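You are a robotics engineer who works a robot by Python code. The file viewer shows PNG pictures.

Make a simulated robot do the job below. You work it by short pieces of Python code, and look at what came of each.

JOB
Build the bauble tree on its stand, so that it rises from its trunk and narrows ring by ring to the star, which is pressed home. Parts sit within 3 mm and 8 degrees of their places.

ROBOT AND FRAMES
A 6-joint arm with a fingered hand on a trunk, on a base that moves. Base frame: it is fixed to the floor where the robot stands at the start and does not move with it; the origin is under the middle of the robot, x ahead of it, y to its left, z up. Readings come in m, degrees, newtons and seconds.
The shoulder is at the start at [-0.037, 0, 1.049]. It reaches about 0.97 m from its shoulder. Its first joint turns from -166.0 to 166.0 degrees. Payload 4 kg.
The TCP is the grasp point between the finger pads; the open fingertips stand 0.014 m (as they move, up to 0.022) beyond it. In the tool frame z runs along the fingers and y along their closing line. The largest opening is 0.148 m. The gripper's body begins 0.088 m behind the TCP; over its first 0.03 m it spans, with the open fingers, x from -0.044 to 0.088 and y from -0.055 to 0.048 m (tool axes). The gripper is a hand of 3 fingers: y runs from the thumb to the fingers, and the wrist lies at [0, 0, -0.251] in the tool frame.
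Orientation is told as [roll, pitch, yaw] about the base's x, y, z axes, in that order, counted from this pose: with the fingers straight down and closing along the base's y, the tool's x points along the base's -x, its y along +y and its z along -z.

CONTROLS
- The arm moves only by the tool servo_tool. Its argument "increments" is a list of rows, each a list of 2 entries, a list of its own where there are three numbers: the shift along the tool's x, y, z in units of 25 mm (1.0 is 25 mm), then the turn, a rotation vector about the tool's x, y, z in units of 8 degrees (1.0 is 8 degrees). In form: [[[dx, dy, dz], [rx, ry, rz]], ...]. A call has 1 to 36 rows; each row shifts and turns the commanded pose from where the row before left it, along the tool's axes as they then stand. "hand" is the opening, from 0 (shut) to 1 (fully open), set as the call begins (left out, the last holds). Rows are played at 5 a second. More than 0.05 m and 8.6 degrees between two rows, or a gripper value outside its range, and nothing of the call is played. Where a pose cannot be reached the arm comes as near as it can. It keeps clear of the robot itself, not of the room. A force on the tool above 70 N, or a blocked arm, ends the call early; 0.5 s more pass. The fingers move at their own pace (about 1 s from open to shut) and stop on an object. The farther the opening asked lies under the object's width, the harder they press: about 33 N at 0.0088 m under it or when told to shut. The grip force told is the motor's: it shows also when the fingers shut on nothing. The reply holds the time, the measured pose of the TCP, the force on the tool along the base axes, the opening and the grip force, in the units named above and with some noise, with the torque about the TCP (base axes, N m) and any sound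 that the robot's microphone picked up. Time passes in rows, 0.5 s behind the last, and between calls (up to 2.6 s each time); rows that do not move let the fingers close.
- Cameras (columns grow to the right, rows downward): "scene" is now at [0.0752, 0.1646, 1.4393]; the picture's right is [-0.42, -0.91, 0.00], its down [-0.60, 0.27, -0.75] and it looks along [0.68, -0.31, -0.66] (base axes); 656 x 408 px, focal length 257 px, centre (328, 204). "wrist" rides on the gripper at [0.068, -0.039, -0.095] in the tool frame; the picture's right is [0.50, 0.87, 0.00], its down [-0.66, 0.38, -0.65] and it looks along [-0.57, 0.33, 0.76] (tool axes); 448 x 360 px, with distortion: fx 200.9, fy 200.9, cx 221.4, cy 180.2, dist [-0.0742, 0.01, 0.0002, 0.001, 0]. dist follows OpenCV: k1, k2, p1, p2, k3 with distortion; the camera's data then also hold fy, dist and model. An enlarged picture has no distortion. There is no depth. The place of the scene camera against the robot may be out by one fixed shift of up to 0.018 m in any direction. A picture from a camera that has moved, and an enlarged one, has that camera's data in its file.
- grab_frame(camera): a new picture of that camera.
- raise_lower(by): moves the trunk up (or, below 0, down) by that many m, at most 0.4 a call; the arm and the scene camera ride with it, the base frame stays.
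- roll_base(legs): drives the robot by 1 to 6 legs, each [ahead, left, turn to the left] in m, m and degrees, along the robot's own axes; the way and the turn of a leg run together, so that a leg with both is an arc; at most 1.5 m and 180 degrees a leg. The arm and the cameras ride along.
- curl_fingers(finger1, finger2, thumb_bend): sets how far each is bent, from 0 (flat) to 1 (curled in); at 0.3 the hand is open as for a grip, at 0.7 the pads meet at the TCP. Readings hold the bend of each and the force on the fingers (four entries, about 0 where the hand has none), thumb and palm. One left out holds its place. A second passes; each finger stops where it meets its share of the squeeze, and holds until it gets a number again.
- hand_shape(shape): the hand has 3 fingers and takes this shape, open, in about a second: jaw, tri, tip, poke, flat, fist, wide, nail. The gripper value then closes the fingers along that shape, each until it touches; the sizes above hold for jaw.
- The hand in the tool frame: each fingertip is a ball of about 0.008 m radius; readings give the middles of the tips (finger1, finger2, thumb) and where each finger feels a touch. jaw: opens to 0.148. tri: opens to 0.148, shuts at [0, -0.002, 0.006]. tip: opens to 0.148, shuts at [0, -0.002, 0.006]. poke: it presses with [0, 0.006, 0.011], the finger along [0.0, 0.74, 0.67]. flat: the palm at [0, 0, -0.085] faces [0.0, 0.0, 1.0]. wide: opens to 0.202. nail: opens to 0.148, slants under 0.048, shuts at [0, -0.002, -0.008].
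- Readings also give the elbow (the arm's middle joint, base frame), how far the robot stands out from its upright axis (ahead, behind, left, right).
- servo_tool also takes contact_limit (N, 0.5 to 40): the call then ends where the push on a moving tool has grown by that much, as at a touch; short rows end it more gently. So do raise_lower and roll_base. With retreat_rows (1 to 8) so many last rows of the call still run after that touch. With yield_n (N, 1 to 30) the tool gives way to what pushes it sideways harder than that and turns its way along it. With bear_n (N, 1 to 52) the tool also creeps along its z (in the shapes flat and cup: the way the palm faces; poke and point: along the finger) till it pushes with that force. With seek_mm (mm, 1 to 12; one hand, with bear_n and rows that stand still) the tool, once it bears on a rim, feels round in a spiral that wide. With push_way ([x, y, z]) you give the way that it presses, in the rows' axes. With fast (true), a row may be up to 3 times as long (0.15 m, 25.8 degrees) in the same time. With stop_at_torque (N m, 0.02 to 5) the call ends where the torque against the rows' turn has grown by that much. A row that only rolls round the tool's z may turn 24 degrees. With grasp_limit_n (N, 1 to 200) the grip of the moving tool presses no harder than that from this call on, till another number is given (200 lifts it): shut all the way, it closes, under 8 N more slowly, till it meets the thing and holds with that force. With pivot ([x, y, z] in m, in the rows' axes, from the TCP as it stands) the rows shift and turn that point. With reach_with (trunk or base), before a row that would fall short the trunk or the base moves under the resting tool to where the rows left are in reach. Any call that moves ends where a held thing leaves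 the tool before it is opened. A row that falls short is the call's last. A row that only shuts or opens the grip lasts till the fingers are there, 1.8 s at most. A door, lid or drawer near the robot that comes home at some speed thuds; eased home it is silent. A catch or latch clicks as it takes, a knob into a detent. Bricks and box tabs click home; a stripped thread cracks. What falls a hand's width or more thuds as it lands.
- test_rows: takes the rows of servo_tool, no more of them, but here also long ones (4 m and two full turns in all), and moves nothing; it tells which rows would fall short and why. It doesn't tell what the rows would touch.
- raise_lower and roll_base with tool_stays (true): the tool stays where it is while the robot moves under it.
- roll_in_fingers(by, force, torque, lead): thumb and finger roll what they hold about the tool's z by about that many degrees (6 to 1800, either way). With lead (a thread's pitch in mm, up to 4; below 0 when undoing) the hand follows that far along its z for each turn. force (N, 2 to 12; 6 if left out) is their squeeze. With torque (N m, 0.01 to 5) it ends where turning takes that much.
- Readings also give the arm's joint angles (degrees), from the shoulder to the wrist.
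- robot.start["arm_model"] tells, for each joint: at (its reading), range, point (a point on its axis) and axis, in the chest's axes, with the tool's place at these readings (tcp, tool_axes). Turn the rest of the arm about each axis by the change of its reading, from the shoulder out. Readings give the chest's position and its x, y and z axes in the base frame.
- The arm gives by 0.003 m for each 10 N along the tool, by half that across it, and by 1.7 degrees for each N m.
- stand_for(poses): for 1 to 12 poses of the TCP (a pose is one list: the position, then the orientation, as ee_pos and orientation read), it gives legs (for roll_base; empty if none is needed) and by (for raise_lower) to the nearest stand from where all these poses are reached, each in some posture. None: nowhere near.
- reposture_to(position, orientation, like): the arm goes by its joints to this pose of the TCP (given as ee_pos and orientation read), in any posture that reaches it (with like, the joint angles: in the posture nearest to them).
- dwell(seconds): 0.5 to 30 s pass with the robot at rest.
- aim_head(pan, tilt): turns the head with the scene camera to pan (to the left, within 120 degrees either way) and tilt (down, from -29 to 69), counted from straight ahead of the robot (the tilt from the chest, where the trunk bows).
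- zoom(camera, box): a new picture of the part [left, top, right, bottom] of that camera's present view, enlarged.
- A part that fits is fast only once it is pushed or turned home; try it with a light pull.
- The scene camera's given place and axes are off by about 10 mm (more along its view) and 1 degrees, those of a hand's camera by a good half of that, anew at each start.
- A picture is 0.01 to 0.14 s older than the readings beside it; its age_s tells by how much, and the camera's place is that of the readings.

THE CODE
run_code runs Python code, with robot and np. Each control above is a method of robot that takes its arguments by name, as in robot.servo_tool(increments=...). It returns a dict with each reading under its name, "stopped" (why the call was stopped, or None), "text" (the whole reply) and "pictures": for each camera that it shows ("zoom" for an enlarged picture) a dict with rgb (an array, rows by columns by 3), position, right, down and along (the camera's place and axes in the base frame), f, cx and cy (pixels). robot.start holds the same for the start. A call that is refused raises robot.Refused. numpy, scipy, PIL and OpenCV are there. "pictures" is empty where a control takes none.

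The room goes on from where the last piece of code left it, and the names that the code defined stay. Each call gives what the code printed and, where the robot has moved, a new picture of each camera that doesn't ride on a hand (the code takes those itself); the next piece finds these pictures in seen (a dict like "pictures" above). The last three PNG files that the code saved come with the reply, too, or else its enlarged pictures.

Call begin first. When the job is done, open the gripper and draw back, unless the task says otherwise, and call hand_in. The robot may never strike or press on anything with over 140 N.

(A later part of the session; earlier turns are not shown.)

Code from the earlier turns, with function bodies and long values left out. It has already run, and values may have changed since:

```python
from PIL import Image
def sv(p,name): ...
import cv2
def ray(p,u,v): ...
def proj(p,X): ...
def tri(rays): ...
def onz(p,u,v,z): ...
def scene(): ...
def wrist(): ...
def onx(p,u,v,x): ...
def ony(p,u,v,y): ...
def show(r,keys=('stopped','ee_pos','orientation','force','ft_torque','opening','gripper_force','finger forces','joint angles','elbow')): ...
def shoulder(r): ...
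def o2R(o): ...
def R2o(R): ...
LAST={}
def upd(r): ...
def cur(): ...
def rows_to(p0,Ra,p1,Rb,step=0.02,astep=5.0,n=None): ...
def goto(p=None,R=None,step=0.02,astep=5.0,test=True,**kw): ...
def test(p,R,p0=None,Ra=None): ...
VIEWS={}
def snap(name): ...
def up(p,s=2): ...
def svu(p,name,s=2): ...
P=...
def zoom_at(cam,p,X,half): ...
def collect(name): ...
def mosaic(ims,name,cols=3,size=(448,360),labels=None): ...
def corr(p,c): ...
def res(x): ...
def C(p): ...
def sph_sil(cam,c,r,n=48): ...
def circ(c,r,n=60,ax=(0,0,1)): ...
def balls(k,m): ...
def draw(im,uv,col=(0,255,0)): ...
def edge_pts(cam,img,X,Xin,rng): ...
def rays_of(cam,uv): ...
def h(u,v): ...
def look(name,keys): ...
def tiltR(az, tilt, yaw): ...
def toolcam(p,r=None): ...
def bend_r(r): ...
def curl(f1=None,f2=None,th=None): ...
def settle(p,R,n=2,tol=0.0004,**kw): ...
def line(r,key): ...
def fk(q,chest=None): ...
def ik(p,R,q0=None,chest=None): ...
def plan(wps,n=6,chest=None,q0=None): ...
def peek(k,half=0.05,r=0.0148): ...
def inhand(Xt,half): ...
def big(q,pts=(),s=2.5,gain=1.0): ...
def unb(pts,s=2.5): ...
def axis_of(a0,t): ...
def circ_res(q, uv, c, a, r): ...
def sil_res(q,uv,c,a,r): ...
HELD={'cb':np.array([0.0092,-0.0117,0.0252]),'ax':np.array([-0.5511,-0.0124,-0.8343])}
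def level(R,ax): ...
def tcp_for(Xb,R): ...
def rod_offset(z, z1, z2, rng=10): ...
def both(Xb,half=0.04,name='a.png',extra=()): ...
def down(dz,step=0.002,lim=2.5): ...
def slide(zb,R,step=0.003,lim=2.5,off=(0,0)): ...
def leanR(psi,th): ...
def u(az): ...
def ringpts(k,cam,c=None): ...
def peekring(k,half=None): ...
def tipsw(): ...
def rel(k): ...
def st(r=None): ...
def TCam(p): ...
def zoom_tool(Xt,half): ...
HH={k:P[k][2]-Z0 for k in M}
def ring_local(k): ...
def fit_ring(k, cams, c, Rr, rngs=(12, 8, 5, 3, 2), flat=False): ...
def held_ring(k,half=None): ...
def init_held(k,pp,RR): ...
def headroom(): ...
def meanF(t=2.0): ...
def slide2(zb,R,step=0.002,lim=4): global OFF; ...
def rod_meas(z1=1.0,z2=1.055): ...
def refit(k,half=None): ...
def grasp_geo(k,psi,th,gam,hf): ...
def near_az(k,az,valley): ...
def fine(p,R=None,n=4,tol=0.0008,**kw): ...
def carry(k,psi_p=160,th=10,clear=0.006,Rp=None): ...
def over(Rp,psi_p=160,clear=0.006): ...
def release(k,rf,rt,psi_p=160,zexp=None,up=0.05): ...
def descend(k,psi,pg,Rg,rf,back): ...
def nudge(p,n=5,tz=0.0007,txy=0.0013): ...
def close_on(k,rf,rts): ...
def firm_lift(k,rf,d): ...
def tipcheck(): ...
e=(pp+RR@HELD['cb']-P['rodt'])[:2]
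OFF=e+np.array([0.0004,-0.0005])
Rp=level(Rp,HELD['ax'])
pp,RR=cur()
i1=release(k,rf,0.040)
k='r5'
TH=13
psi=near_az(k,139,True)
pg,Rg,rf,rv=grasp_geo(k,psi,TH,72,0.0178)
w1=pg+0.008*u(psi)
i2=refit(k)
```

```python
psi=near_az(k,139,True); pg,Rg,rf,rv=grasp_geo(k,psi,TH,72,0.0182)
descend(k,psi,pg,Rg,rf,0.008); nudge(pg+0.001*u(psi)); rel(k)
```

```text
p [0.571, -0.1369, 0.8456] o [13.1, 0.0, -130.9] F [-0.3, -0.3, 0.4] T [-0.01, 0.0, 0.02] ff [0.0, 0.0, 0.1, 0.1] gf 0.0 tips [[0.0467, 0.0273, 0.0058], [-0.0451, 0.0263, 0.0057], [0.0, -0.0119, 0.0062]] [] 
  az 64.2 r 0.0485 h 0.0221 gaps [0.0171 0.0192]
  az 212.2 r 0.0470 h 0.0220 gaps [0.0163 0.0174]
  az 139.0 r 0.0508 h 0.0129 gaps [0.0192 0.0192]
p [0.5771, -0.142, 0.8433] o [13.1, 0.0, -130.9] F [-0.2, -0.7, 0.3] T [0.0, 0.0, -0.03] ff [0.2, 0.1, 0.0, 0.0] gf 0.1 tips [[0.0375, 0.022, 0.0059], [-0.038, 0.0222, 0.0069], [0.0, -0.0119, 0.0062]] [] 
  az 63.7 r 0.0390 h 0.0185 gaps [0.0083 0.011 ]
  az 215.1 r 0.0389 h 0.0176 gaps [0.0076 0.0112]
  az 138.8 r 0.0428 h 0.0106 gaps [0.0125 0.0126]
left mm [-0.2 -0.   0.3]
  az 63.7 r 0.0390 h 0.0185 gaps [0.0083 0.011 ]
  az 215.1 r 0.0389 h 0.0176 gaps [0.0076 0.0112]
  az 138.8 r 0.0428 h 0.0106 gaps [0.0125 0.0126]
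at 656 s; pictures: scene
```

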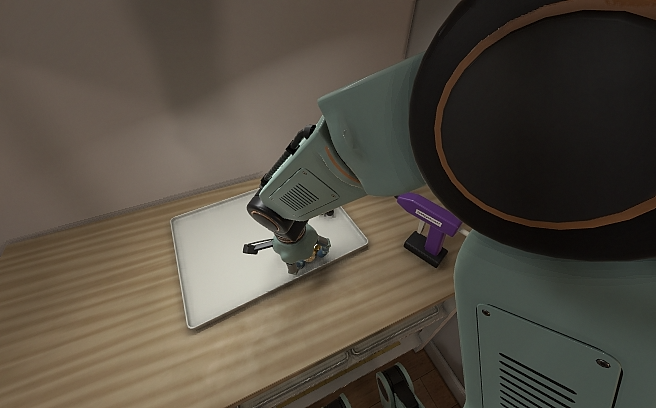

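```python
d=close_on(k,rf,(0.007,0.005,0.003,0.001,-0.001))
firm_lift(k,rf,d-0.003)
```

```text
p [0.5771, -0.142, 0.8433] o [13.1, 0.0, -130.9] F [0.4, 0.7, -0.1] T [0.01, -0.02, -0.06] ff [0.1, 0.0, 0.1, 0.1] gf 0.1 tips [[0.035, 0.0201, 0.0057], [-0.0364, 0.0212, 0.0062], [0.0, -0.0119, 0.0062]] [] 
p [0.5771, -0.1419, 0.8436] o [13.1, 0.0, -130.9] F [0.3, 0.0, 0.1] T [0.0, -0.04, -0.02] ff [2.0, 1.8, 0.1, 0.1] gf 1.6 tips [[0.0345, 0.02, 0.0075], [-0.0331, 0.0185, 0.0062], [0.0, -0.0119, 0.0062]] ['touch: [[0.0293, 0.0194, 0.0068], [-0.0294, 0.0188, 0.0074], -]'] 
p [0.576, -0.1427, 0.8444] o [12.8, 0.0, -130.9] F [-0.4, -0.9, 1.0] T [0.03, 0.0, 0.0] ff [2.2, 2.2, 0.0, 0.0] gf 2.6 tips [[0.0344, 0.0193, 0.0068], [-0.0335, 0.0212, 0.0048], [0.0, -0.0074, 0.0055]] ['touch: [[0.0289, 0.018, 0.0077], [-0.0285, 0.0199, 0.0072], -]'] 
p [0.5758, -0.1428, 0.8441] o [12.7, -0.1, -130.9] F [-0.6, -0.4, 2.1] T [-0.03, -0.06, -0.04] ff [1.1, 1.5, 0.0, 0.1] gf 1.1 tips [[0.0348, 0.02, 0.0072], [-0.0331, 0.0218, 0.0073], [0.0009, -0.0065, 0.0043]] ['touch: [[0.0299, 0.0211, 0.0078], [-0.027, 0.0204, 0.0073], -]'] 
p [0.5763, -0.1422, 0.843] o [12.6, -0.1, -130.9] F [1.0, -0.9, 0.5] T [-0.01, 0.02, 0.05] ff [1.6, 1.5, 2.2, 0.1] gf 2.7 tips [[0.0336, 0.0221, 0.0041], [-0.0361, 0.0186, 0.0047], [-0.0003, -0.0037, 0.0031]] ['touch: [[0.0264, 0.0189, 0.0042], [-0.0308, 0.0169, 0.0052], [-0.0017, 0.0007, 0.0034]]'] 
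  az 66.9 r 0.0348 h 0.0198 gaps [0.0069 0.0069]
  az 208.2 r 0.0391 h 0.0185 gaps [0.0086 0.0108]
  az 140.3 r 0.0360 h 0.0152 gaps [0.0064 0.0077]
p [0.5766, -0.142, 0.8434] o [12.7, -0.1, -130.9] F [0.3, 0.4, 0.3] T [-0.02, -0.02, -0.01] ff [0.6, 1.4, 0.3, 0.1] gf 0.9 tips [[0.0332, 0.0231, 0.0072], [-0.0363, 0.0165, 0.0057], [0.0002, -0.0052, 0.0031]] ['touch: [[0.0274, 0.0203, 0.0072], [-0.03, 0.0186, 0.0071], [-0.0051, 0.0005, 0.0042]]'] 
p [0.5765, -0.1417, 0.8531] o [12.7, -0.1, -130.9] F [-0.3, 0.4, 0.0] T [-0.02, 0.04, -0.01] ff [0.1, 0.6, 0.4, 0.0] gf 0.4 tips [[0.0345, 0.0104, 0.0043], [-0.0282, 0.0223, 0.0042], [-0.0003, -0.006, 0.005]] ['touch: [-, [-0.0237, 0.0191, 0.0077], [-0.0045, 0.0017, 0.0068]]'] 
in hand [0.0009 0.0275 0.0251] ax [ 0.0098  0.2072 -0.9782] err 0.17 moved mm [ 0.4 -0.6 -0.6] deg [-0.6  0.7 -6.4]
p [0.5764, -0.1416, 0.8534] o [12.7, -0.1, -130.8] F [1.4, 0.6, 3.2] T [-0.06, -0.05, 0.02] ff [3.8, 2.8, 0.0, 0.0] gf 3.0 tips [[0.0314, 0.0152, 0.0061], [-0.0308, 0.0167, 0.0049], [0.0003, -0.0039, 0.0042]] ['touch: [[0.0272, 0.0146, 0.0094], [-0.0263, 0.016, 0.009], -]'] 
in hand [0.0014 0.0279 0.027 ] ax [ 0.0078  0.2382 -0.9712] err 0.17 moved mm [0.5 0.4 1.8] deg [ 1.9  0.9 -3.4]
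at 674 s; pictures: scene, a.png
```

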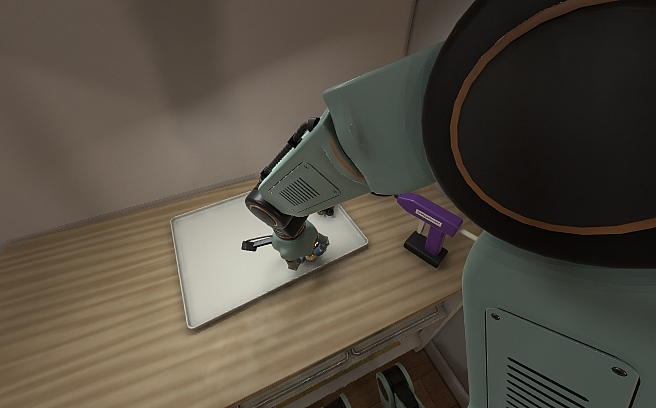

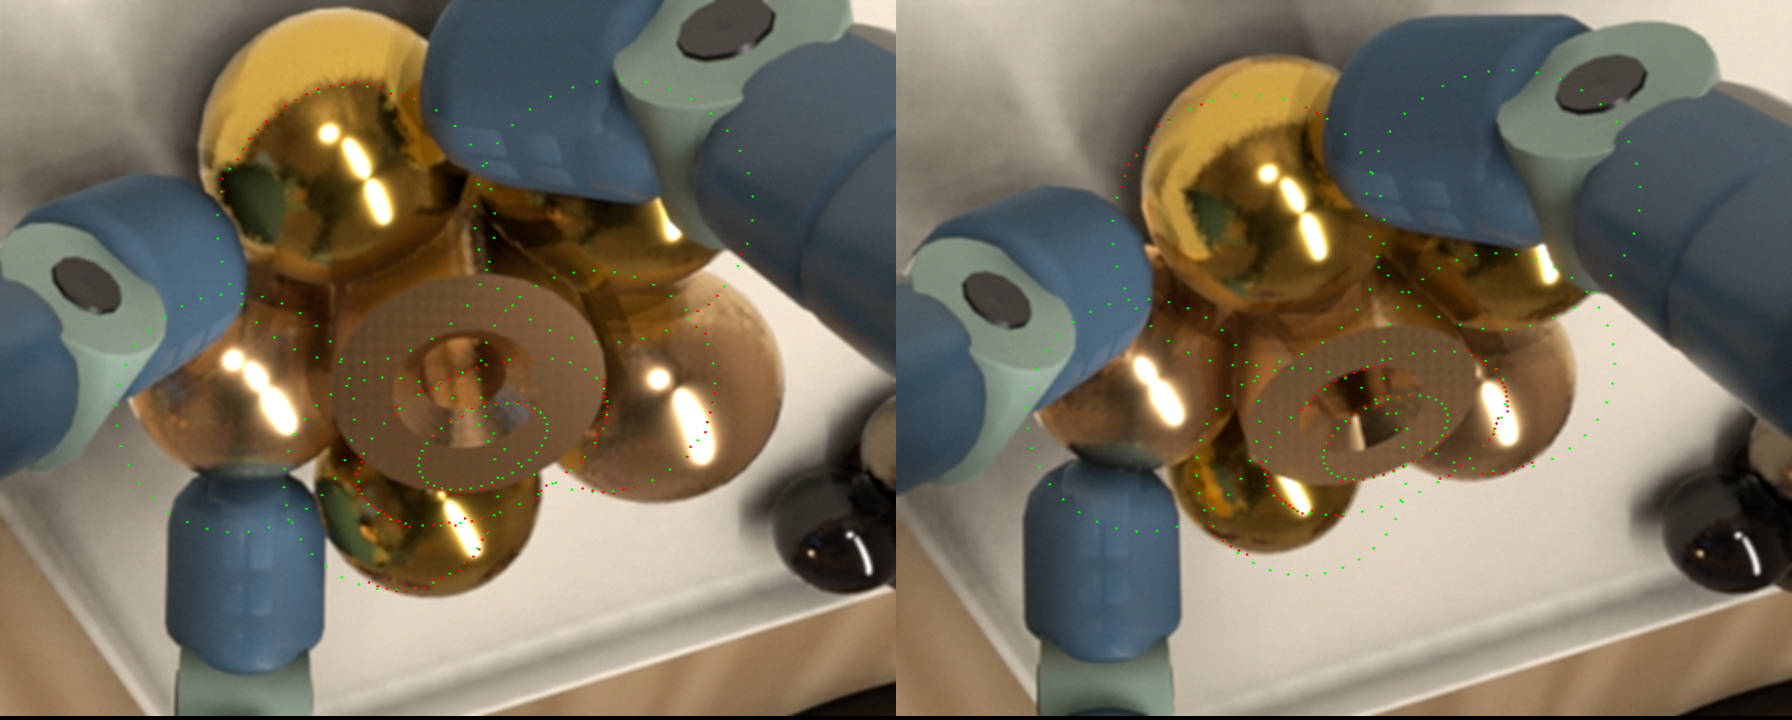

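```python
curl(bend_r(0.055),bend_r(0.055),bend_r(0.02)); st()
p0,Ra=cur(); goto(p0+[0,0,0.055],step=0.005); curl(th=bend_r(0.05)); upd(robot.dwell(seconds=1)); st()
pc=C(wrist()); z=C(zoom_at('wrist',pc,P[k]-[0,0,0.015],0.06)); Image.fromarray(big(z,[(ringpts(k,z),(0,255,0))],s=2)).save('a.png')
```

```text
p [0.577, -0.1425, 0.8523] o [12.7, -0.1, -130.9] F [0.4, -0.8, 0.0] T [-0.01, 0.01, 0.0] ff [0.1, 0.0, 0.1, 0.0] gf 0.1 tips [[0.0491, 0.0282, 0.0059], [-0.0492, 0.0274, 0.0055], [0.0001, -0.0211, 0.0054]] [] 
p [0.5772, -0.1424, 0.9077] o [12.7, -0.1, -130.9] F [1.1, 0.3, 0.7] T [-0.01, 0.02, -0.05] ff [0.0, 0.0, 0.1, 0.0] gf 0.1 tips [[0.0486, 0.0279, 0.0058], [-0.0492, 0.0274, 0.0055], [-0.0005, -0.0503, 0.007]] []
at 679 s; pictures: scene, a.png
```

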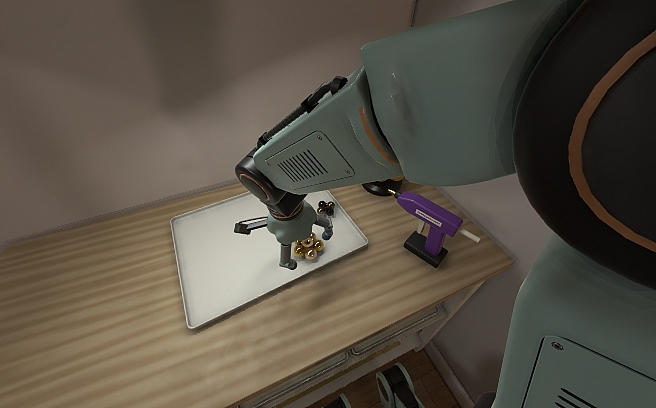

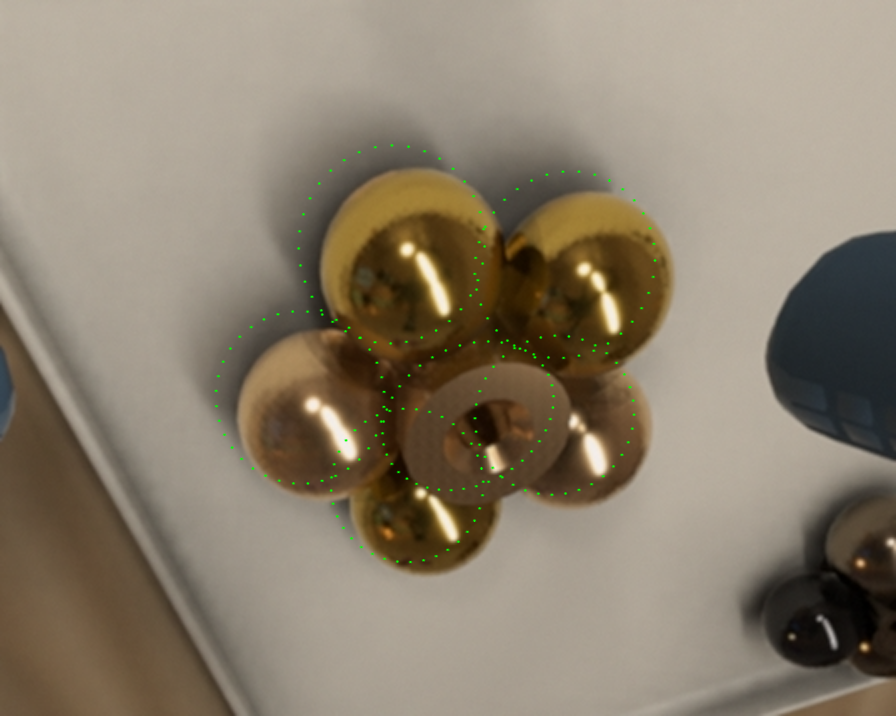

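```python
P[k][:2]=onz(z,*unb([(488,436)],2)[0],P[k][2])[:2]; refit(k)
TH=8; psi=near_az(k,103,False); pg,Rg,rf,rv=grasp_geo(k,psi,TH,108,0.0188); print(psi,pg,rf,rv)
w1=pg+0.003*u(psi); plan([(w1+[0,0,0.06],Rg),(pg,Rg)])
curl(bend_r(rf+0.012),bend_r(rf+0.012),bend_r(0.044)); goto(w1+[0,0,0.06],Rg); settle(w1+[0,0,0.06],Rg,tol=0.001)
i2=refit(k); psi=near_az(k,103,False); pg,Rg,rf,rv=grasp_geo(k,psi,TH,108,0.0188)
descend(k,psi,pg,Rg,rf,0.003); nudge(pg); rel(k); st()
Image.fromarray(i2).save('a.png')
```

```text
r5 moved mm [-0. -0.] z 0.824 deg 0.2 err 0.08
103.11990299244269 [ 0.6025 -0.159   0.846 ] 0.039528604868745265 0.03599341493361874
[ 0.602 -0.156  0.906] q [-13.   8. 107. -13.  55.  98.] err 0.0 min|q5| 47  elbow [ 0.302 -0.198  1.328] wrist [ 0.594 -0.122  1.154]
[ 0.602 -0.159  0.846] q [-13.  13. 110. -15.  46. 100.] err 0.0 min|q5| 46  elbow [ 0.332 -0.192  1.312] wrist [ 0.595 -0.125  1.094]
r5 moved mm [ 1.4 -0.1] z 0.824 deg 0.1 err 0.07
p [0.6028, -0.1573, 0.8477] o [8.1, 0.2, -166.5] F [-0.1, 0.7, -0.1] T [0.04, 0.0, -0.01] ff [0.0, 0.0, 0.0, 0.0] gf 0.1 tips [[0.0454, 0.0256, 0.0058], [-0.0451, 0.0261, 0.0062], [0.0004, -0.0448, 0.0057]] [] 
  az 355.2 r 0.0473 h 0.0217 gaps [0.017 0.017]
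  az 212.1 r 0.0482 h 0.0211 gaps [0.0173 0.018 ]
  az 103.6 r 0.0549 h 0.0117 gaps [0.015  0.0383]
p [0.6034, -0.1588, 0.8461] o [8.1, 0.2, -166.5] F [-0.5, 0.6, 1.0] T [0.01, 0.02, -0.01] ff [0.1, 0.0, 0.1, 0.0] gf 0.1 tips [[0.0384, 0.0218, 0.0057], [-0.0383, 0.022, 0.0058], [0.0004, -0.0448, 0.0057]] [] 
  az 355.1 r 0.0402 h 0.0197 gaps [0.0107 0.0108]
  az 212.0 r 0.0407 h 0.0193 gaps [0.0108 0.0114]
  az 103.4 r 0.0533 h 0.0101 gaps [0.0136 0.0371]
left mm [ 0.4 -0.3 -0.1]
  az 355.1 r 0.0402 h 0.0197 gaps [0.0107 0.0108]
  az 212.0 r 0.0407 h 0.0193 gaps [0.0108 0.0114]
  az 103.4 r 0.0533 h 0.0101 gaps [0.0136 0.0371]
p [0.6034, -0.1588, 0.8461] o [8.1, 0.2, -166.5] F [-0.5, 0.6, 1.0] T [0.01, 0.02, -0.01] ff [0.1, 0.0, 0.1, 0.0] gf 0.1 tips [[0.0384, 0.0218, 0.0057], [-0.0383, 0.022, 0.0058], [0.0004, -0.0448, 0.0057]] []
at 702 s; pictures: scene, a.png
```

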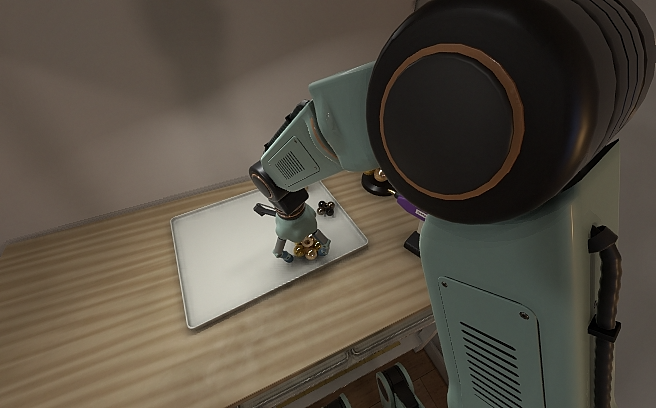

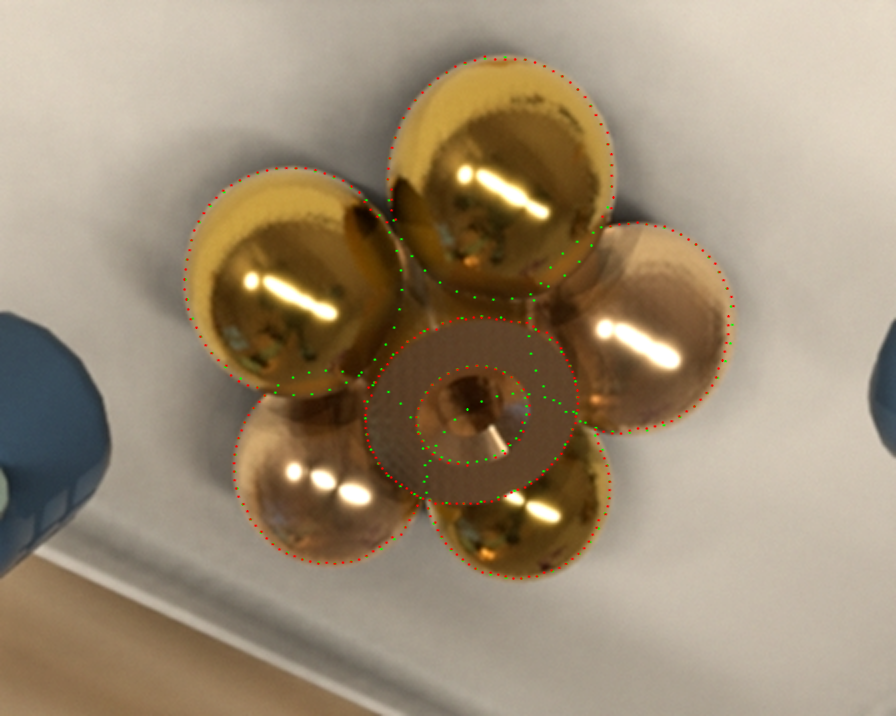

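```python
p0,Ra=cur(); init_held(k,p0,Ra)
for df,rt in ((0.0,0.039),(-0.0025,0.036),(-0.005,0.0335)):
    curl(bend_r(rf+df),bend_r(rf+df),bend_r(rt)); upd(robot.dwell(seconds=0.5)); st()
    if LAST['gripper_force']>7: break
rel(k); i1=held_ring(k); Image.fromarray(i1).save('a.png')
```

```text
p [0.6034, -0.1588, 0.8461] o [8.1, 0.2, -166.5] F [0.2, -0.3, 0.3] T [-0.04, 0.02, -0.01] ff [0.1, 0.0, 0.1, 0.0] gf 0.4 tips [[0.0362, 0.0214, 0.0064], [-0.0362, 0.0208, 0.0059], [-0.0001, -0.0393, 0.0065]] [] 
p [0.6034, -0.1588, 0.846] o [8.1, 0.2, -166.5] F [-0.1, -0.2, -0.9] T [-0.03, 0.01, -0.01] ff [5.0, 5.1, 4.2, 0.0] gf 7.3 tips [[0.0331, 0.0185, 0.0046], [-0.0326, 0.0201, 0.0059], [0.0001, -0.0374, 0.0061]] ['touch: [[0.0292, 0.0166, 0.0062], [-0.0291, 0.0169, 0.0072], [0.0006, -0.0311, 0.0051]]'] 
  az 357.8 r 0.0341 h 0.0202 gaps [0.0055 0.0076]
  az 212.0 r 0.0347 h 0.0189 gaps [0.0063 0.0069]
  az 103.7 r 0.0459 h 0.0107 gaps [0.0062 0.0306]
in hand [0.0003 0.0055 0.0203] ax [-0.021   0.1483 -0.9887] err 0.08 moved mm [ 0.  -1.  -2.9] deg [ 0.4  1.4 -0. ]
at 705 s; pictures: scene, a.png
```

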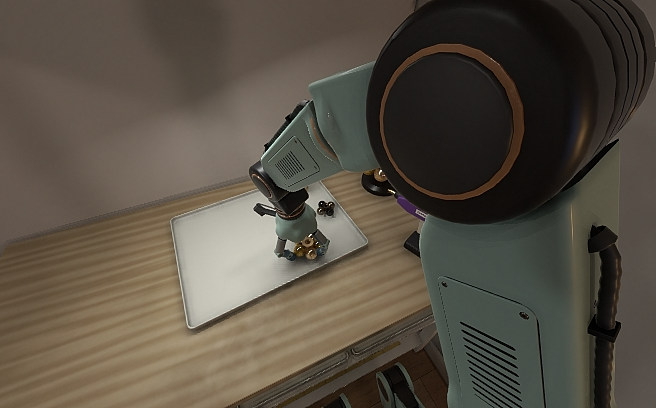

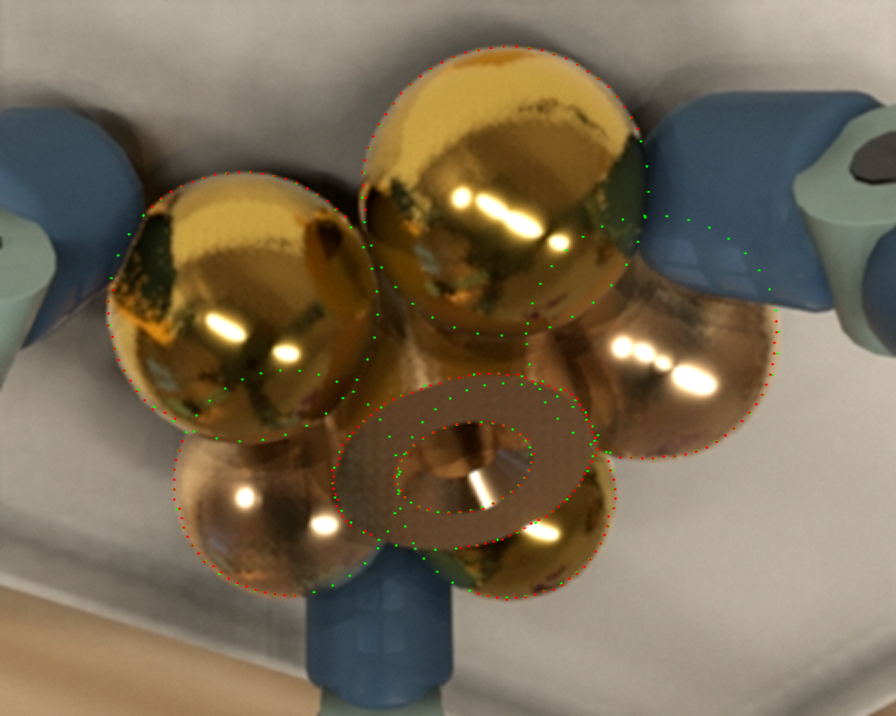

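```python
p0,Ra=cur(); goto(p0+[0,0,0.010],step=0.001); upd(robot.dwell(seconds=2)); st()
i1=held_ring(k); upd(robot.dwell(seconds=8)); st(); i2=held_ring(k)
mosaic([i1,i2],'a.png',cols=2,size=(896,720))
Rp=level(leanR(160,8),HELD['ax']); w=tcp_for(P['rodt']+[0,0,0.005],Rp); print('wrist will be',w-0.251*Rp[:,2])
```

```text
p [0.6049, -0.1579, 0.8572] o [8.1, 0.2, -166.5] F [-0.1, 0.6, -0.7] T [0.02, -0.01, -0.02] ff [5.1, 5.0, 4.3, 0.0] gf 6.7 tips [[0.0331, 0.0185, 0.0046], [-0.0326, 0.0201, 0.0059], [0.0001, -0.0374, 0.0061]] ['touch: [[0.029, 0.0176, 0.006], [-0.0293, 0.0184, 0.0062], [0.0003, -0.0309, 0.0053]]'] 
in hand [0.0002 0.0055 0.0204] ax [-0.02    0.1451 -0.9892] err 0.07 moved mm [-0.1  0.   0. ] deg [-0.2 -0.1  0.1]
p [0.6049, -0.1579, 0.8572] o [8.1, 0.2, -166.5] F [-0.3, -0.5, -0.8] T [-0.01, 0.01, -0.01] ff [5.1, 5.1, 4.2, 0.0] gf 6.9 tips [[0.0331, 0.0185, 0.0046], [-0.0326, 0.0201, 0.0059], [0.0001, -0.0374, 0.0061]] ['touch: [[0.0291, 0.0169, 0.0053], [-0.029, 0.0182, 0.0071], [0.0002, -0.0311, 0.0056]]'] 
in hand [0.0002 0.0055 0.0203] ax [-0.0197  0.1448 -0.9893] err 0.07 moved mm [ 0.  -0.  -0.1] deg [-0. -0. -0.]
wrist will be [ 0.7045 -0.4599  1.3398]
at 718 s; pictures: scene, a.png
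```

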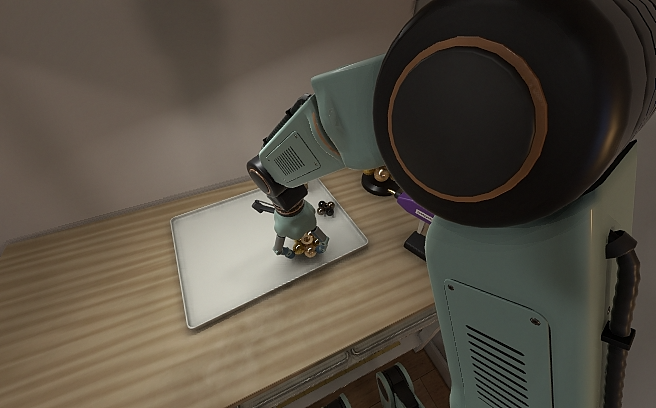

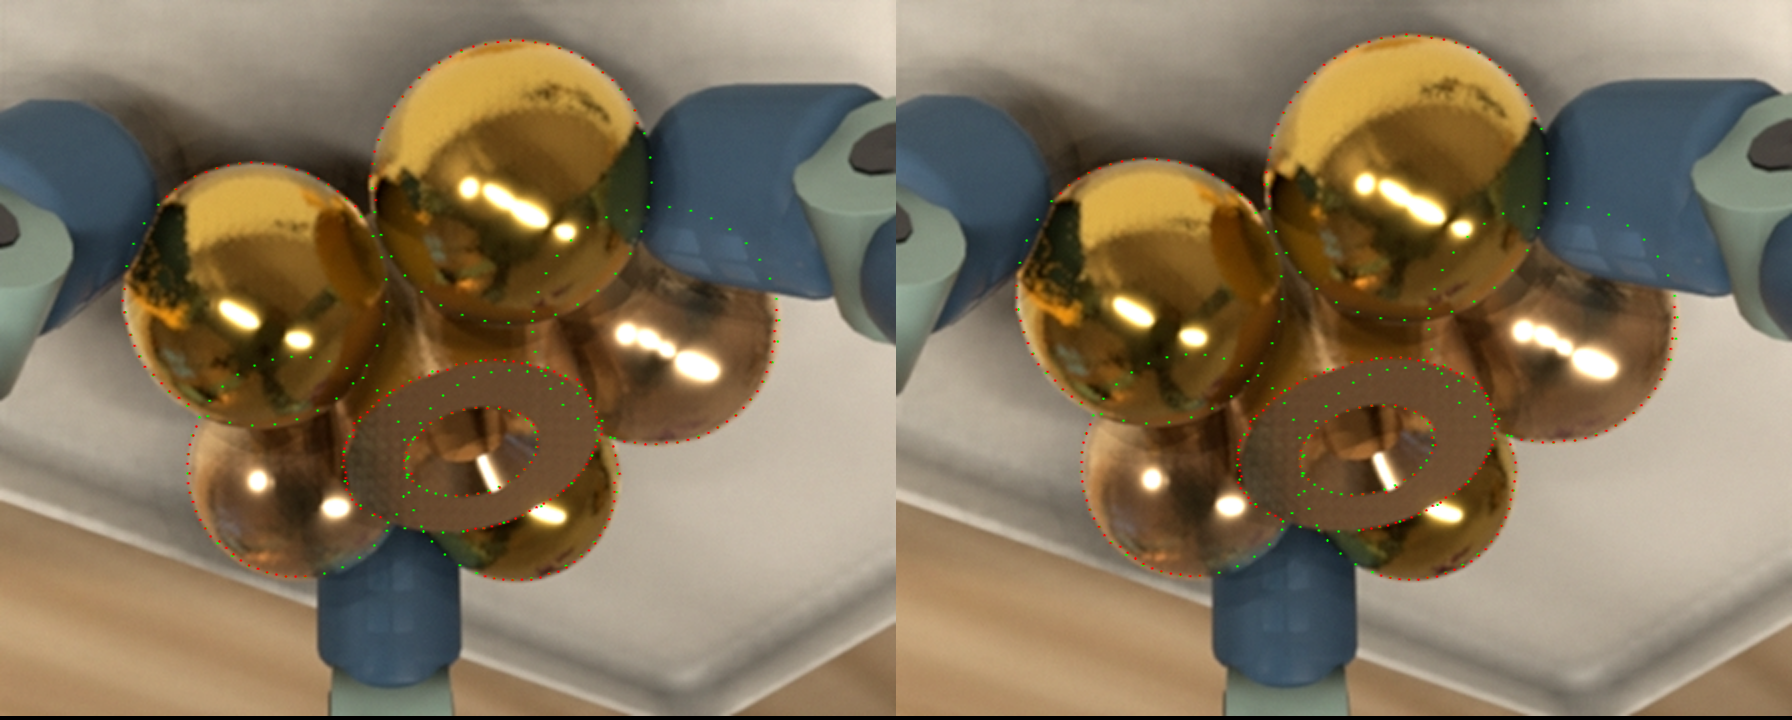

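```python
Rp=carry(k,th=8,clear=0.007); i1=held_ring(k); Rp=level(Rp,HELD['ax']); robot.aim_head(pan=-42,tilt=15)
i0=tipcheck()
w=tcp_for(P['rodt']+0.035*u(160)+[0,0,0.007],Rp); goto(w,Rp,step=0.005,contact_limit=3); upd(robot.dwell(seconds=0.5)); h1=np.clip(headroom(),0,255)
mosaic([i0,h1],'a.png',cols=2,size=(656,408))
```

```text
[ 0.605 -0.158  0.97 ] q [-13.   4. 101. -12.  64.  95.] err 0.0 min|q5| 50  elbow [ 0.279 -0.204  1.338] wrist [ 0.596 -0.124  1.218]
[ 0.62 -0.24  1.06] q [ 1. -2. 94. -4. 69. 21.] err 0.0 min|q5| 64  elbow [ 0.242 -0.22   1.35 ] wrist [ 0.588 -0.223  1.308]
[ 0.643 -0.443  1.094] q [28. 10. 74.  5. 78. -8.] err 0.0 min|q5| 70  elbow [ 0.302 -0.267  1.325] wrist [ 0.611 -0.426  1.342]
[ 0.737 -0.477  1.094] q [27. 31. 37.  5. 92. -5.] err 0.0 min|q5| 79  elbow [ 0.402 -0.322  1.24 ] wrist [ 0.705 -0.46   1.342]
p [0.6435, -0.4428, 1.0931] o [8.4, -1.2, -110.0] F [-0.1, -0.1, 0.1] T [0.03, 0.0, -0.04] ff [5.7, 5.6, 4.0, 0.0] gf 7.4 tips [[0.0331, 0.0185, 0.0046], [-0.0326, 0.0201, 0.0059], [0.0001, -0.0374, 0.0061]] ['touch: [[0.0289, 0.0164, 0.0063], [-0.0289, 0.0187, 0.0076], [0.0002, -0.0307, 0.0054]]'] 
in hand [0.0003 0.0056 0.0203] ax [-0.0209  0.1498 -0.9885] err 0.06 moved mm [0.1 0.1 0. ] deg [ 0.3  0.1 -0.2]
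wrist [ 0.6706 -0.4491  1.3406] elbow [0.362, -0.2993, 1.2838] chest [0.1131, -0.2197, 0.9936]
at 734 s; pictures: scene, a.png
```

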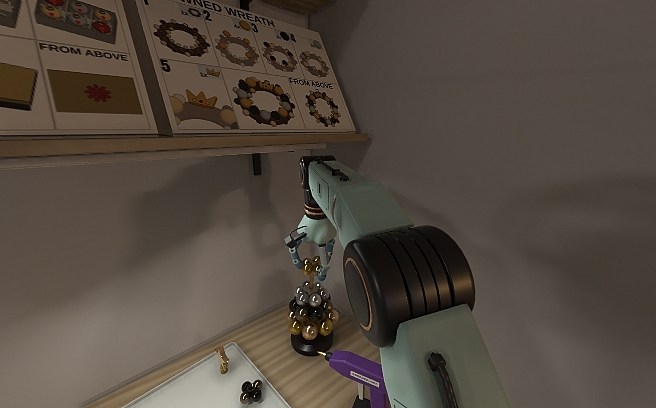

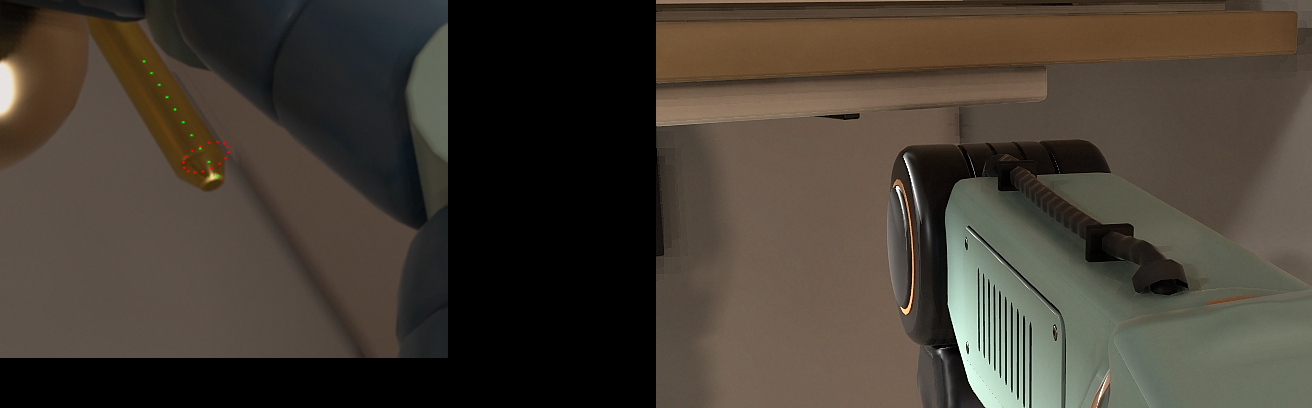

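```python
OFF=np.array([-0.0006,-0.0007])
w=tcp_for(P['rodt']+[*OFF,0.006],Rp); goto(w,Rp,step=0.003,contact_limit=3); upd(robot.dwell(seconds=0.5)); fine(w,n=2,tol=0.001,contact_limit=3)
pp,RR=cur(); print('over',((pp+RR@HELD['cb']-P['rodt'])*1000).round(1),LAST['force']); h1=np.clip(headroom(),0,255)
for zb in (1.065,1.057,1.047,1.035):
    if slide2(zb,Rp,step=0.001,lim=3): break
i2=held_ring(k); st(); mosaic([h1,cv2.resize(i2,(508,406))],'a.png',cols=2,size=(656,408))
```

```text
over [-1.2  0.4  7.3] [-0.3, 0.1, -0.7]
wrist [ 0.7013 -0.4596  1.3419] elbow [0.3997, -0.3209, 1.2449] chest [0.1131, -0.2197, 0.9936]
rel [ 0.4  0.4 -5.3] z 1.0620 ax [-0.003 -0.003] F [-0.4, -0.1, -0.6] T [-0.01, 0.01, -0.01] ff [5.9, 5.8, 0.0]
rel [-0.5 -0.5 -8.2] z 1.0591 ax [-0.003 -0.003] F [0.0, 0.1, -0.7] T [0.01, 0.02, 0.01] ff [2.9, 2.4, 0.0]
rel [ -0.7  -0.7 -20.3] z 1.0470 ax [0.005 0.004] F [-0.5, 0.6, 0.0] T [0.01, -0.01, 0.02] ff [4.6, 3.5, 0.0]
rel [ -0.2  -0.9 -32.7] z 1.0346 ax [0.005 0.002] F [-1.6, 1.7, -0.4] T [0.0, 0.0, 0.04] ff [3.8, 2.5, 0.0]
   OFF [-0.8607 -0.2929]
in hand [0.0018 0.0054 0.0211] ax [-0.0739  0.1694 -0.9828] err 0.08 moved mm [ 1.5 -0.2  0.8] deg [ 1.1  3.1 -0. ]
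p [0.7367, -0.4778, 1.0538] o [8.4, -1.4, -110.0] F [-1.6, 1.7, -0.4] T [0.0, 0.0, 0.04] ff [3.8, 2.5, 2.3, 0.0] gf 4.4 tips [[0.0341, 0.0197, 0.0039], [-0.0327, 0.021, 0.0087], [0.0004, -0.0377, 0.005]] ['touch: [[0.0299, 0.0182, 0.0062], [-0.0279, 0.0186, 0.0084], [-0.0001, -0.0309, 0.0052]]']
at 752 s; pictures: scene, a.png
```

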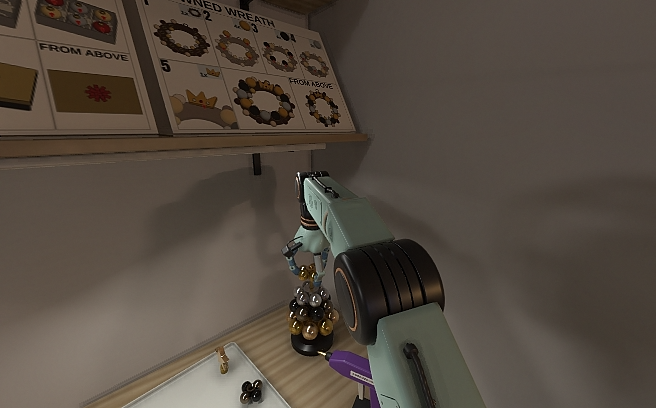

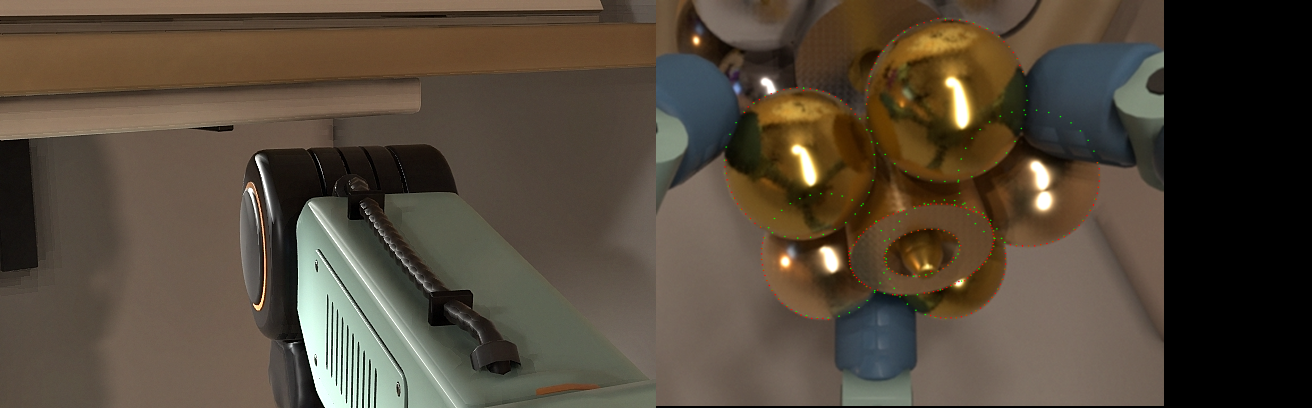

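```python
Rp=level(Rp,HELD['ax']); OFF=np.array([-0.0008,0.0])
for zb in (1.027,1.017,1.007):
    if slide2(zb,Rp,step=0.001,lim=4) and LAST['force'][2]>2: break
i1=held_ring(k); Rp=level(Rp,HELD['ax'])
slide(0.992,Rp,step=0.001,lim=3.5,off=OFF); st(); i1=held_ring(k); pp,RR=cur(); print('seat',pp+RR@HELD['cb'],'expected',0.9634+HH['r6'])
Image.fromarray(i1).save('a.png')
```

```text
rel [  0.8  -0.4 -39.9] z 1.0273 ax [-0.007 -0.022] F [2.1, 0.2, 1.2] T [0.01, -0.04, 0.01] ff [5.7, 3.5, 0.0]
   OFF [ 0.6338 -0.1371]
rel [  0.5  -0.4 -51.7] z 1.0156 ax [-0.001 -0.015] F [2.7, -1.8, 0.9] T [0.03, -0.04, 0.0] ff [5.9, 4.3, 0.0]
   OFF [ 1.3551 -0.821 ]
rel [  0.8   0.5 -58.4] z 1.0089 ax [ 0.002 -0.009] F [0.3, 0.8, 0.5] T [0.01, 0.0, -0.02] ff [4.9, 3.6, 0.0]
in hand [0.0006 0.005  0.0215] ax [-0.0132  0.1844 -0.9828] err 0.08 moved mm [-1.2 -0.4  0.4] deg [ 0.9 -3.5 -0.1]
STOP stopped in row 11: the force on the tool changed by as much as was ask
rel [ -0.2  -1.  -68. ] z 0.9992 ax [0.022 0.028] F [0.6, 1.3, 0.1] T [-0.01, -0.01, -0.01] ff [4.8, 3.6, 0.0]
p [0.7366, -0.4777, 1.0196] o [10.0, -2.7, -110.0] F [0.6, 1.3, 0.1] T [-0.01, -0.01, -0.01] ff [4.8, 3.6, 2.6, 0.0] gf 5.6 tips [[0.0329, 0.0196, 0.0051], [-0.0325, 0.0178, 0.0049], [-0.0003, -0.0384, 0.0064]] ['touch: [[0.0292, 0.0185, 0.0054], [-0.0297, 0.0159, 0.0062], [-0.0002, -0.0318, 0.005]]'] 
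in hand [0.0007 0.0047 0.0203] ax [-0.0294  0.1721 -0.9846] err 0.06 moved mm [ 0.1 -0.3 -1.3] deg [-0.7  0.7  1.1]
seat [ 0.7442 -0.4807  1.0005] expected 0.9986395755991433
at 763 s; pictures: scene, a.png
```

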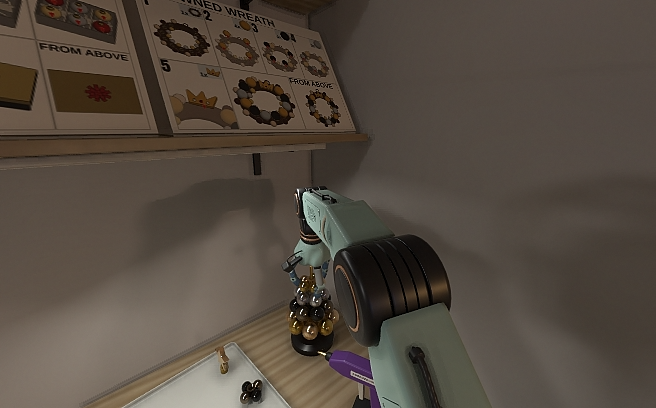

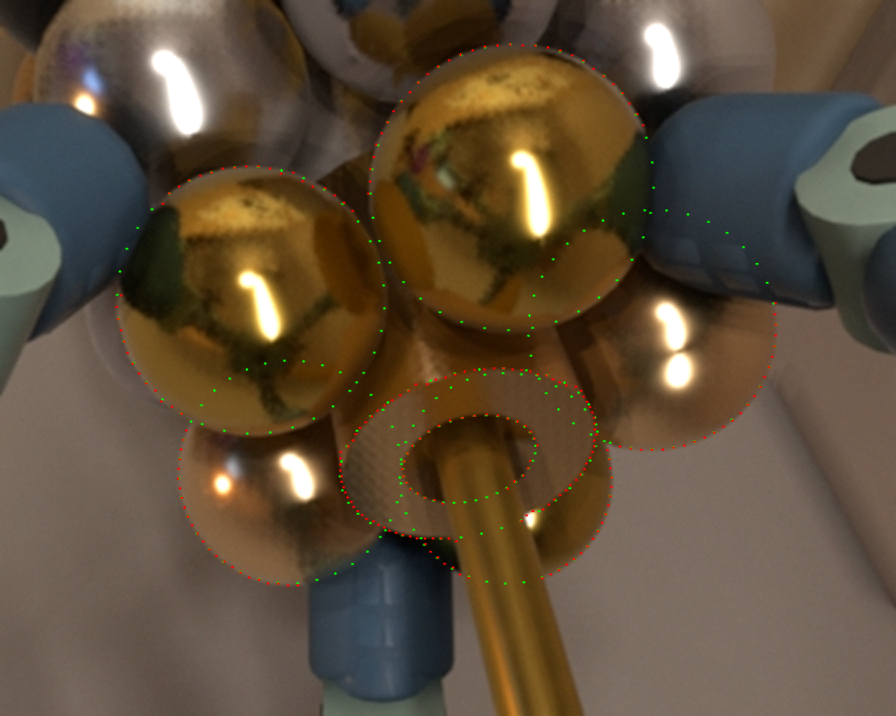

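```python
curl(bend_r(rf+0.003),bend_r(rf+0.003),bend_r(0.042))
i1=release(k,rf,0.047,up=0.04)
k='r4'; TH=9; psi=near_az(k,147,True); pg,Rg,rf,rv=grasp_geo(k,psi,TH,90,0.0152); print(psi,pg,rf,rv)
w1=pg+0.006*u(psi)
plan([([0.66,-0.27,1.03],Rg),(w1+[0,0,0.06],Rg),(pg,Rg)])
goto([0.66,-0.27,1.03],Rg); curl(bend_r(rf+0.012),bend_r(rf+0.012),bend_r(0.016)); goto(w1+[0,0,0.06],Rg); settle(w1+[0,0,0.06],Rg,tol=0.001); st()
i2=refit(k); mosaic([i1,i2],'a.png',cols=2,size=(896,720))
robot.aim_head(pan=-30,tilt=40)
```

```text
p [0.7364, -0.4781, 1.021] o [10.0, -2.7, -110.0] F [0.1, 0.2, 0.6] T [0.01, -0.02, 0.0] ff [0.0, 0.1, 0.0, 0.0] gf 0.0 tips [[0.0442, 0.0266, 0.0052], [-0.0442, 0.0259, 0.0055], [0.0003, -0.0492, 0.0059]] [] 
p [0.7217, -0.4747, 1.0604] o [10.0, -2.7, -110.0] F [-0.1, -0.1, -0.1] T [-0.02, -0.04, 0.02] ff [0.1, 0.1, 0.0, 0.0] gf 0.1 tips [[0.0442, 0.0266, 0.0052], [-0.0442, 0.0259, 0.0055], [0.0003, -0.0492, 0.0059]] [] 
placed [ 0.745  -0.481   0.9985] [ 0.002  -0.0078  1.    ] 0.07497505882804283
147.6296203925466 [ 0.6909 -0.2555  0.8427] 0.030708712938492606 0.026593745404734595
[ 0.66 -0.27  1.03] q [ 4.  5. 89. -4. 66. 30.] err 0.0 min|q5| 66  elbow [ 0.285 -0.224  1.336] wrist [ 0.627 -0.249  1.278]
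[ 0.686 -0.252  0.903] q [ 2. 15. 97. -6. 49. 34.] err 0.0 min|q5| 49  elbow [ 0.342 -0.223  1.306] wrist [ 0.653 -0.231  1.15 ]
[ 0.691 -0.255  0.843] q [ 2. 20. 99. -6. 42. 35.] err 0.0 min|q5| 42  elbow [ 0.371 -0.225  1.287] wrist [ 0.658 -0.234  1.09 ]
p [0.6839, -0.2517, 0.9028] o [8.4, 0.0, -122.4] F [-1.2, -0.1, -0.2] T [-0.01, 0.01, -0.01] ff [0.0, 0.1, 0.0, 0.0] gf 0.0 tips [[0.0386, 0.022, 0.0058], [-0.0385, 0.0222, 0.0057], [-0.0001, -0.017, 0.0056]] [] 
r4 moved mm [0.7 0.2] z 0.824 deg 0.5 err 0.04
at 782 s; pictures: scene, a.png
```

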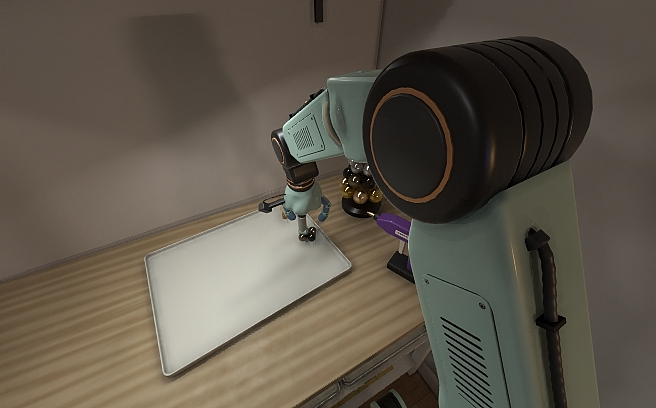

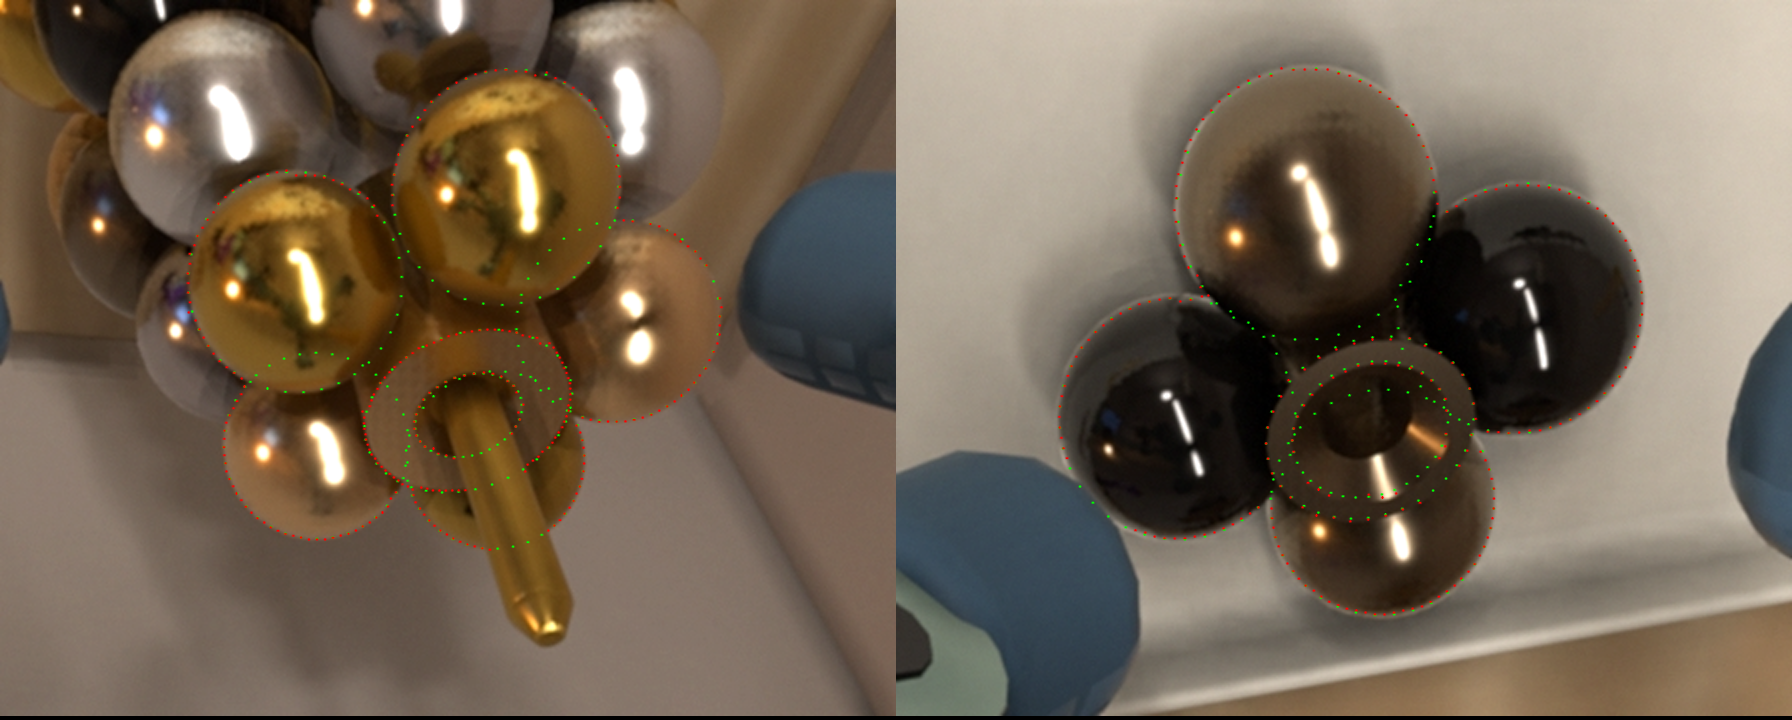

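```python
a,b=C(VIEWS['v1']),C(VIEWS['v4'])
print([onz(a,*h(*q),0.832) for q in ((190,100),(260,280),(325,440))])
psi=near_az(k,147,True); pg,Rg,rf,rv=grasp_geo(k,psi,TH,90,0.0152); w1=pg+0.004*u(psi)
curl(bend_r(rf+0.007),bend_r(rf+0.007),bend_r(0.015))
goto(w1+[0,0,0.032],Rg,step=0.004,contact_limit=3); settle(w1+[0,0,0.032],Rg,tol=0.0008); st(); rel(k); print(tipsw())
```

```text
[array([ 0.5655, -0.3148,  0.832 ]), array([ 0.6725, -0.3081,  0.832 ]), array([ 0.8432, -0.2989,  0.832 ])]
p [0.688, -0.2518, 0.8746] o [9.0, 0.0, -121.9] F [0.6, -0.6, -0.4] T [-0.01, -0.04, -0.03] ff [0.1, 0.1, 0.0, 0.0] gf 0.1 tips [[0.0336, 0.0195, 0.0058], [-0.0341, 0.0201, 0.0065], [0.0001, -0.0155, 0.0051]] [] 
  az 59.5 r 0.0348 h 0.0479 gaps [0.0317 0.0321]
  az 237.9 r 0.0329 h 0.0473 gaps [0.0304 0.0305]
  az 146.0 r 0.0355 h 0.0431 gaps [0.0281 0.0289]
[[ 0.7229 -0.2339  0.8719]
 [ 0.6877 -0.2918  0.8713]
 [ 0.6757 -0.244   0.8671]]
at 787 s; pictures: scene
```

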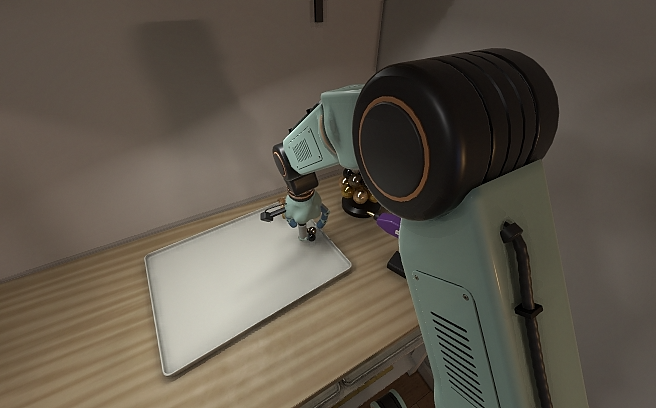

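```python
goto(w1+[0,0,0.004],Rg,step=0.002,contact_limit=3); upd(robot.dwell(seconds=0.5)); st()
nudge(pg+0.002*u(psi)+[0,0,0.001]); rel(k)
curl(bend_r(rf+0.003),bend_r(rf+0.003)); nudge(pg+0.0005*u(psi)); st(); rel(k)
```

```text
p [0.6886, -0.255, 0.8462] o [9.3, 0.0, -121.6] F [-0.2, -0.3, -0.1] T [0.0, 0.01, 0.02] ff [0.1, 0.0, 0.0, 0.0] gf 0.1 tips [[0.0336, 0.0195, 0.0058], [-0.0341, 0.0201, 0.0065], [0.0001, -0.0155, 0.0051]] [] 
left mm [ 0.3 -0.1 -0.6]
  az 55.4 r 0.0336 h 0.0177 gaps [0.0125 0.0141]
  az 242.4 r 0.0342 h 0.0171 gaps [0.0124 0.0149]
  az 148.1 r 0.0329 h 0.0128 gaps [0.0121 0.0121]
left mm [ 0.2  1.6 -0.8]
p [0.6909, -0.2567, 0.8435] o [9.3, 0.0, -121.6] F [0.2, 0.4, 0.4] T [0.03, 0.02, 0.0] ff [0.0, 0.0, 0.0, 0.0] gf 0.0 tips [[0.0288, 0.0173, 0.0058], [-0.0286, 0.0173, 0.006], [0.0001, -0.0155, 0.0051]] [] 
  az 54.1 r 0.0275 h 0.0166 gaps [0.0069 0.0093]
  az 242.4 r 0.0300 h 0.0164 gaps [0.0088 0.0113]
  az 150.8 r 0.0305 h 0.0120 gaps [0.0093 0.0108]
at 799 s; pictures: scene
```

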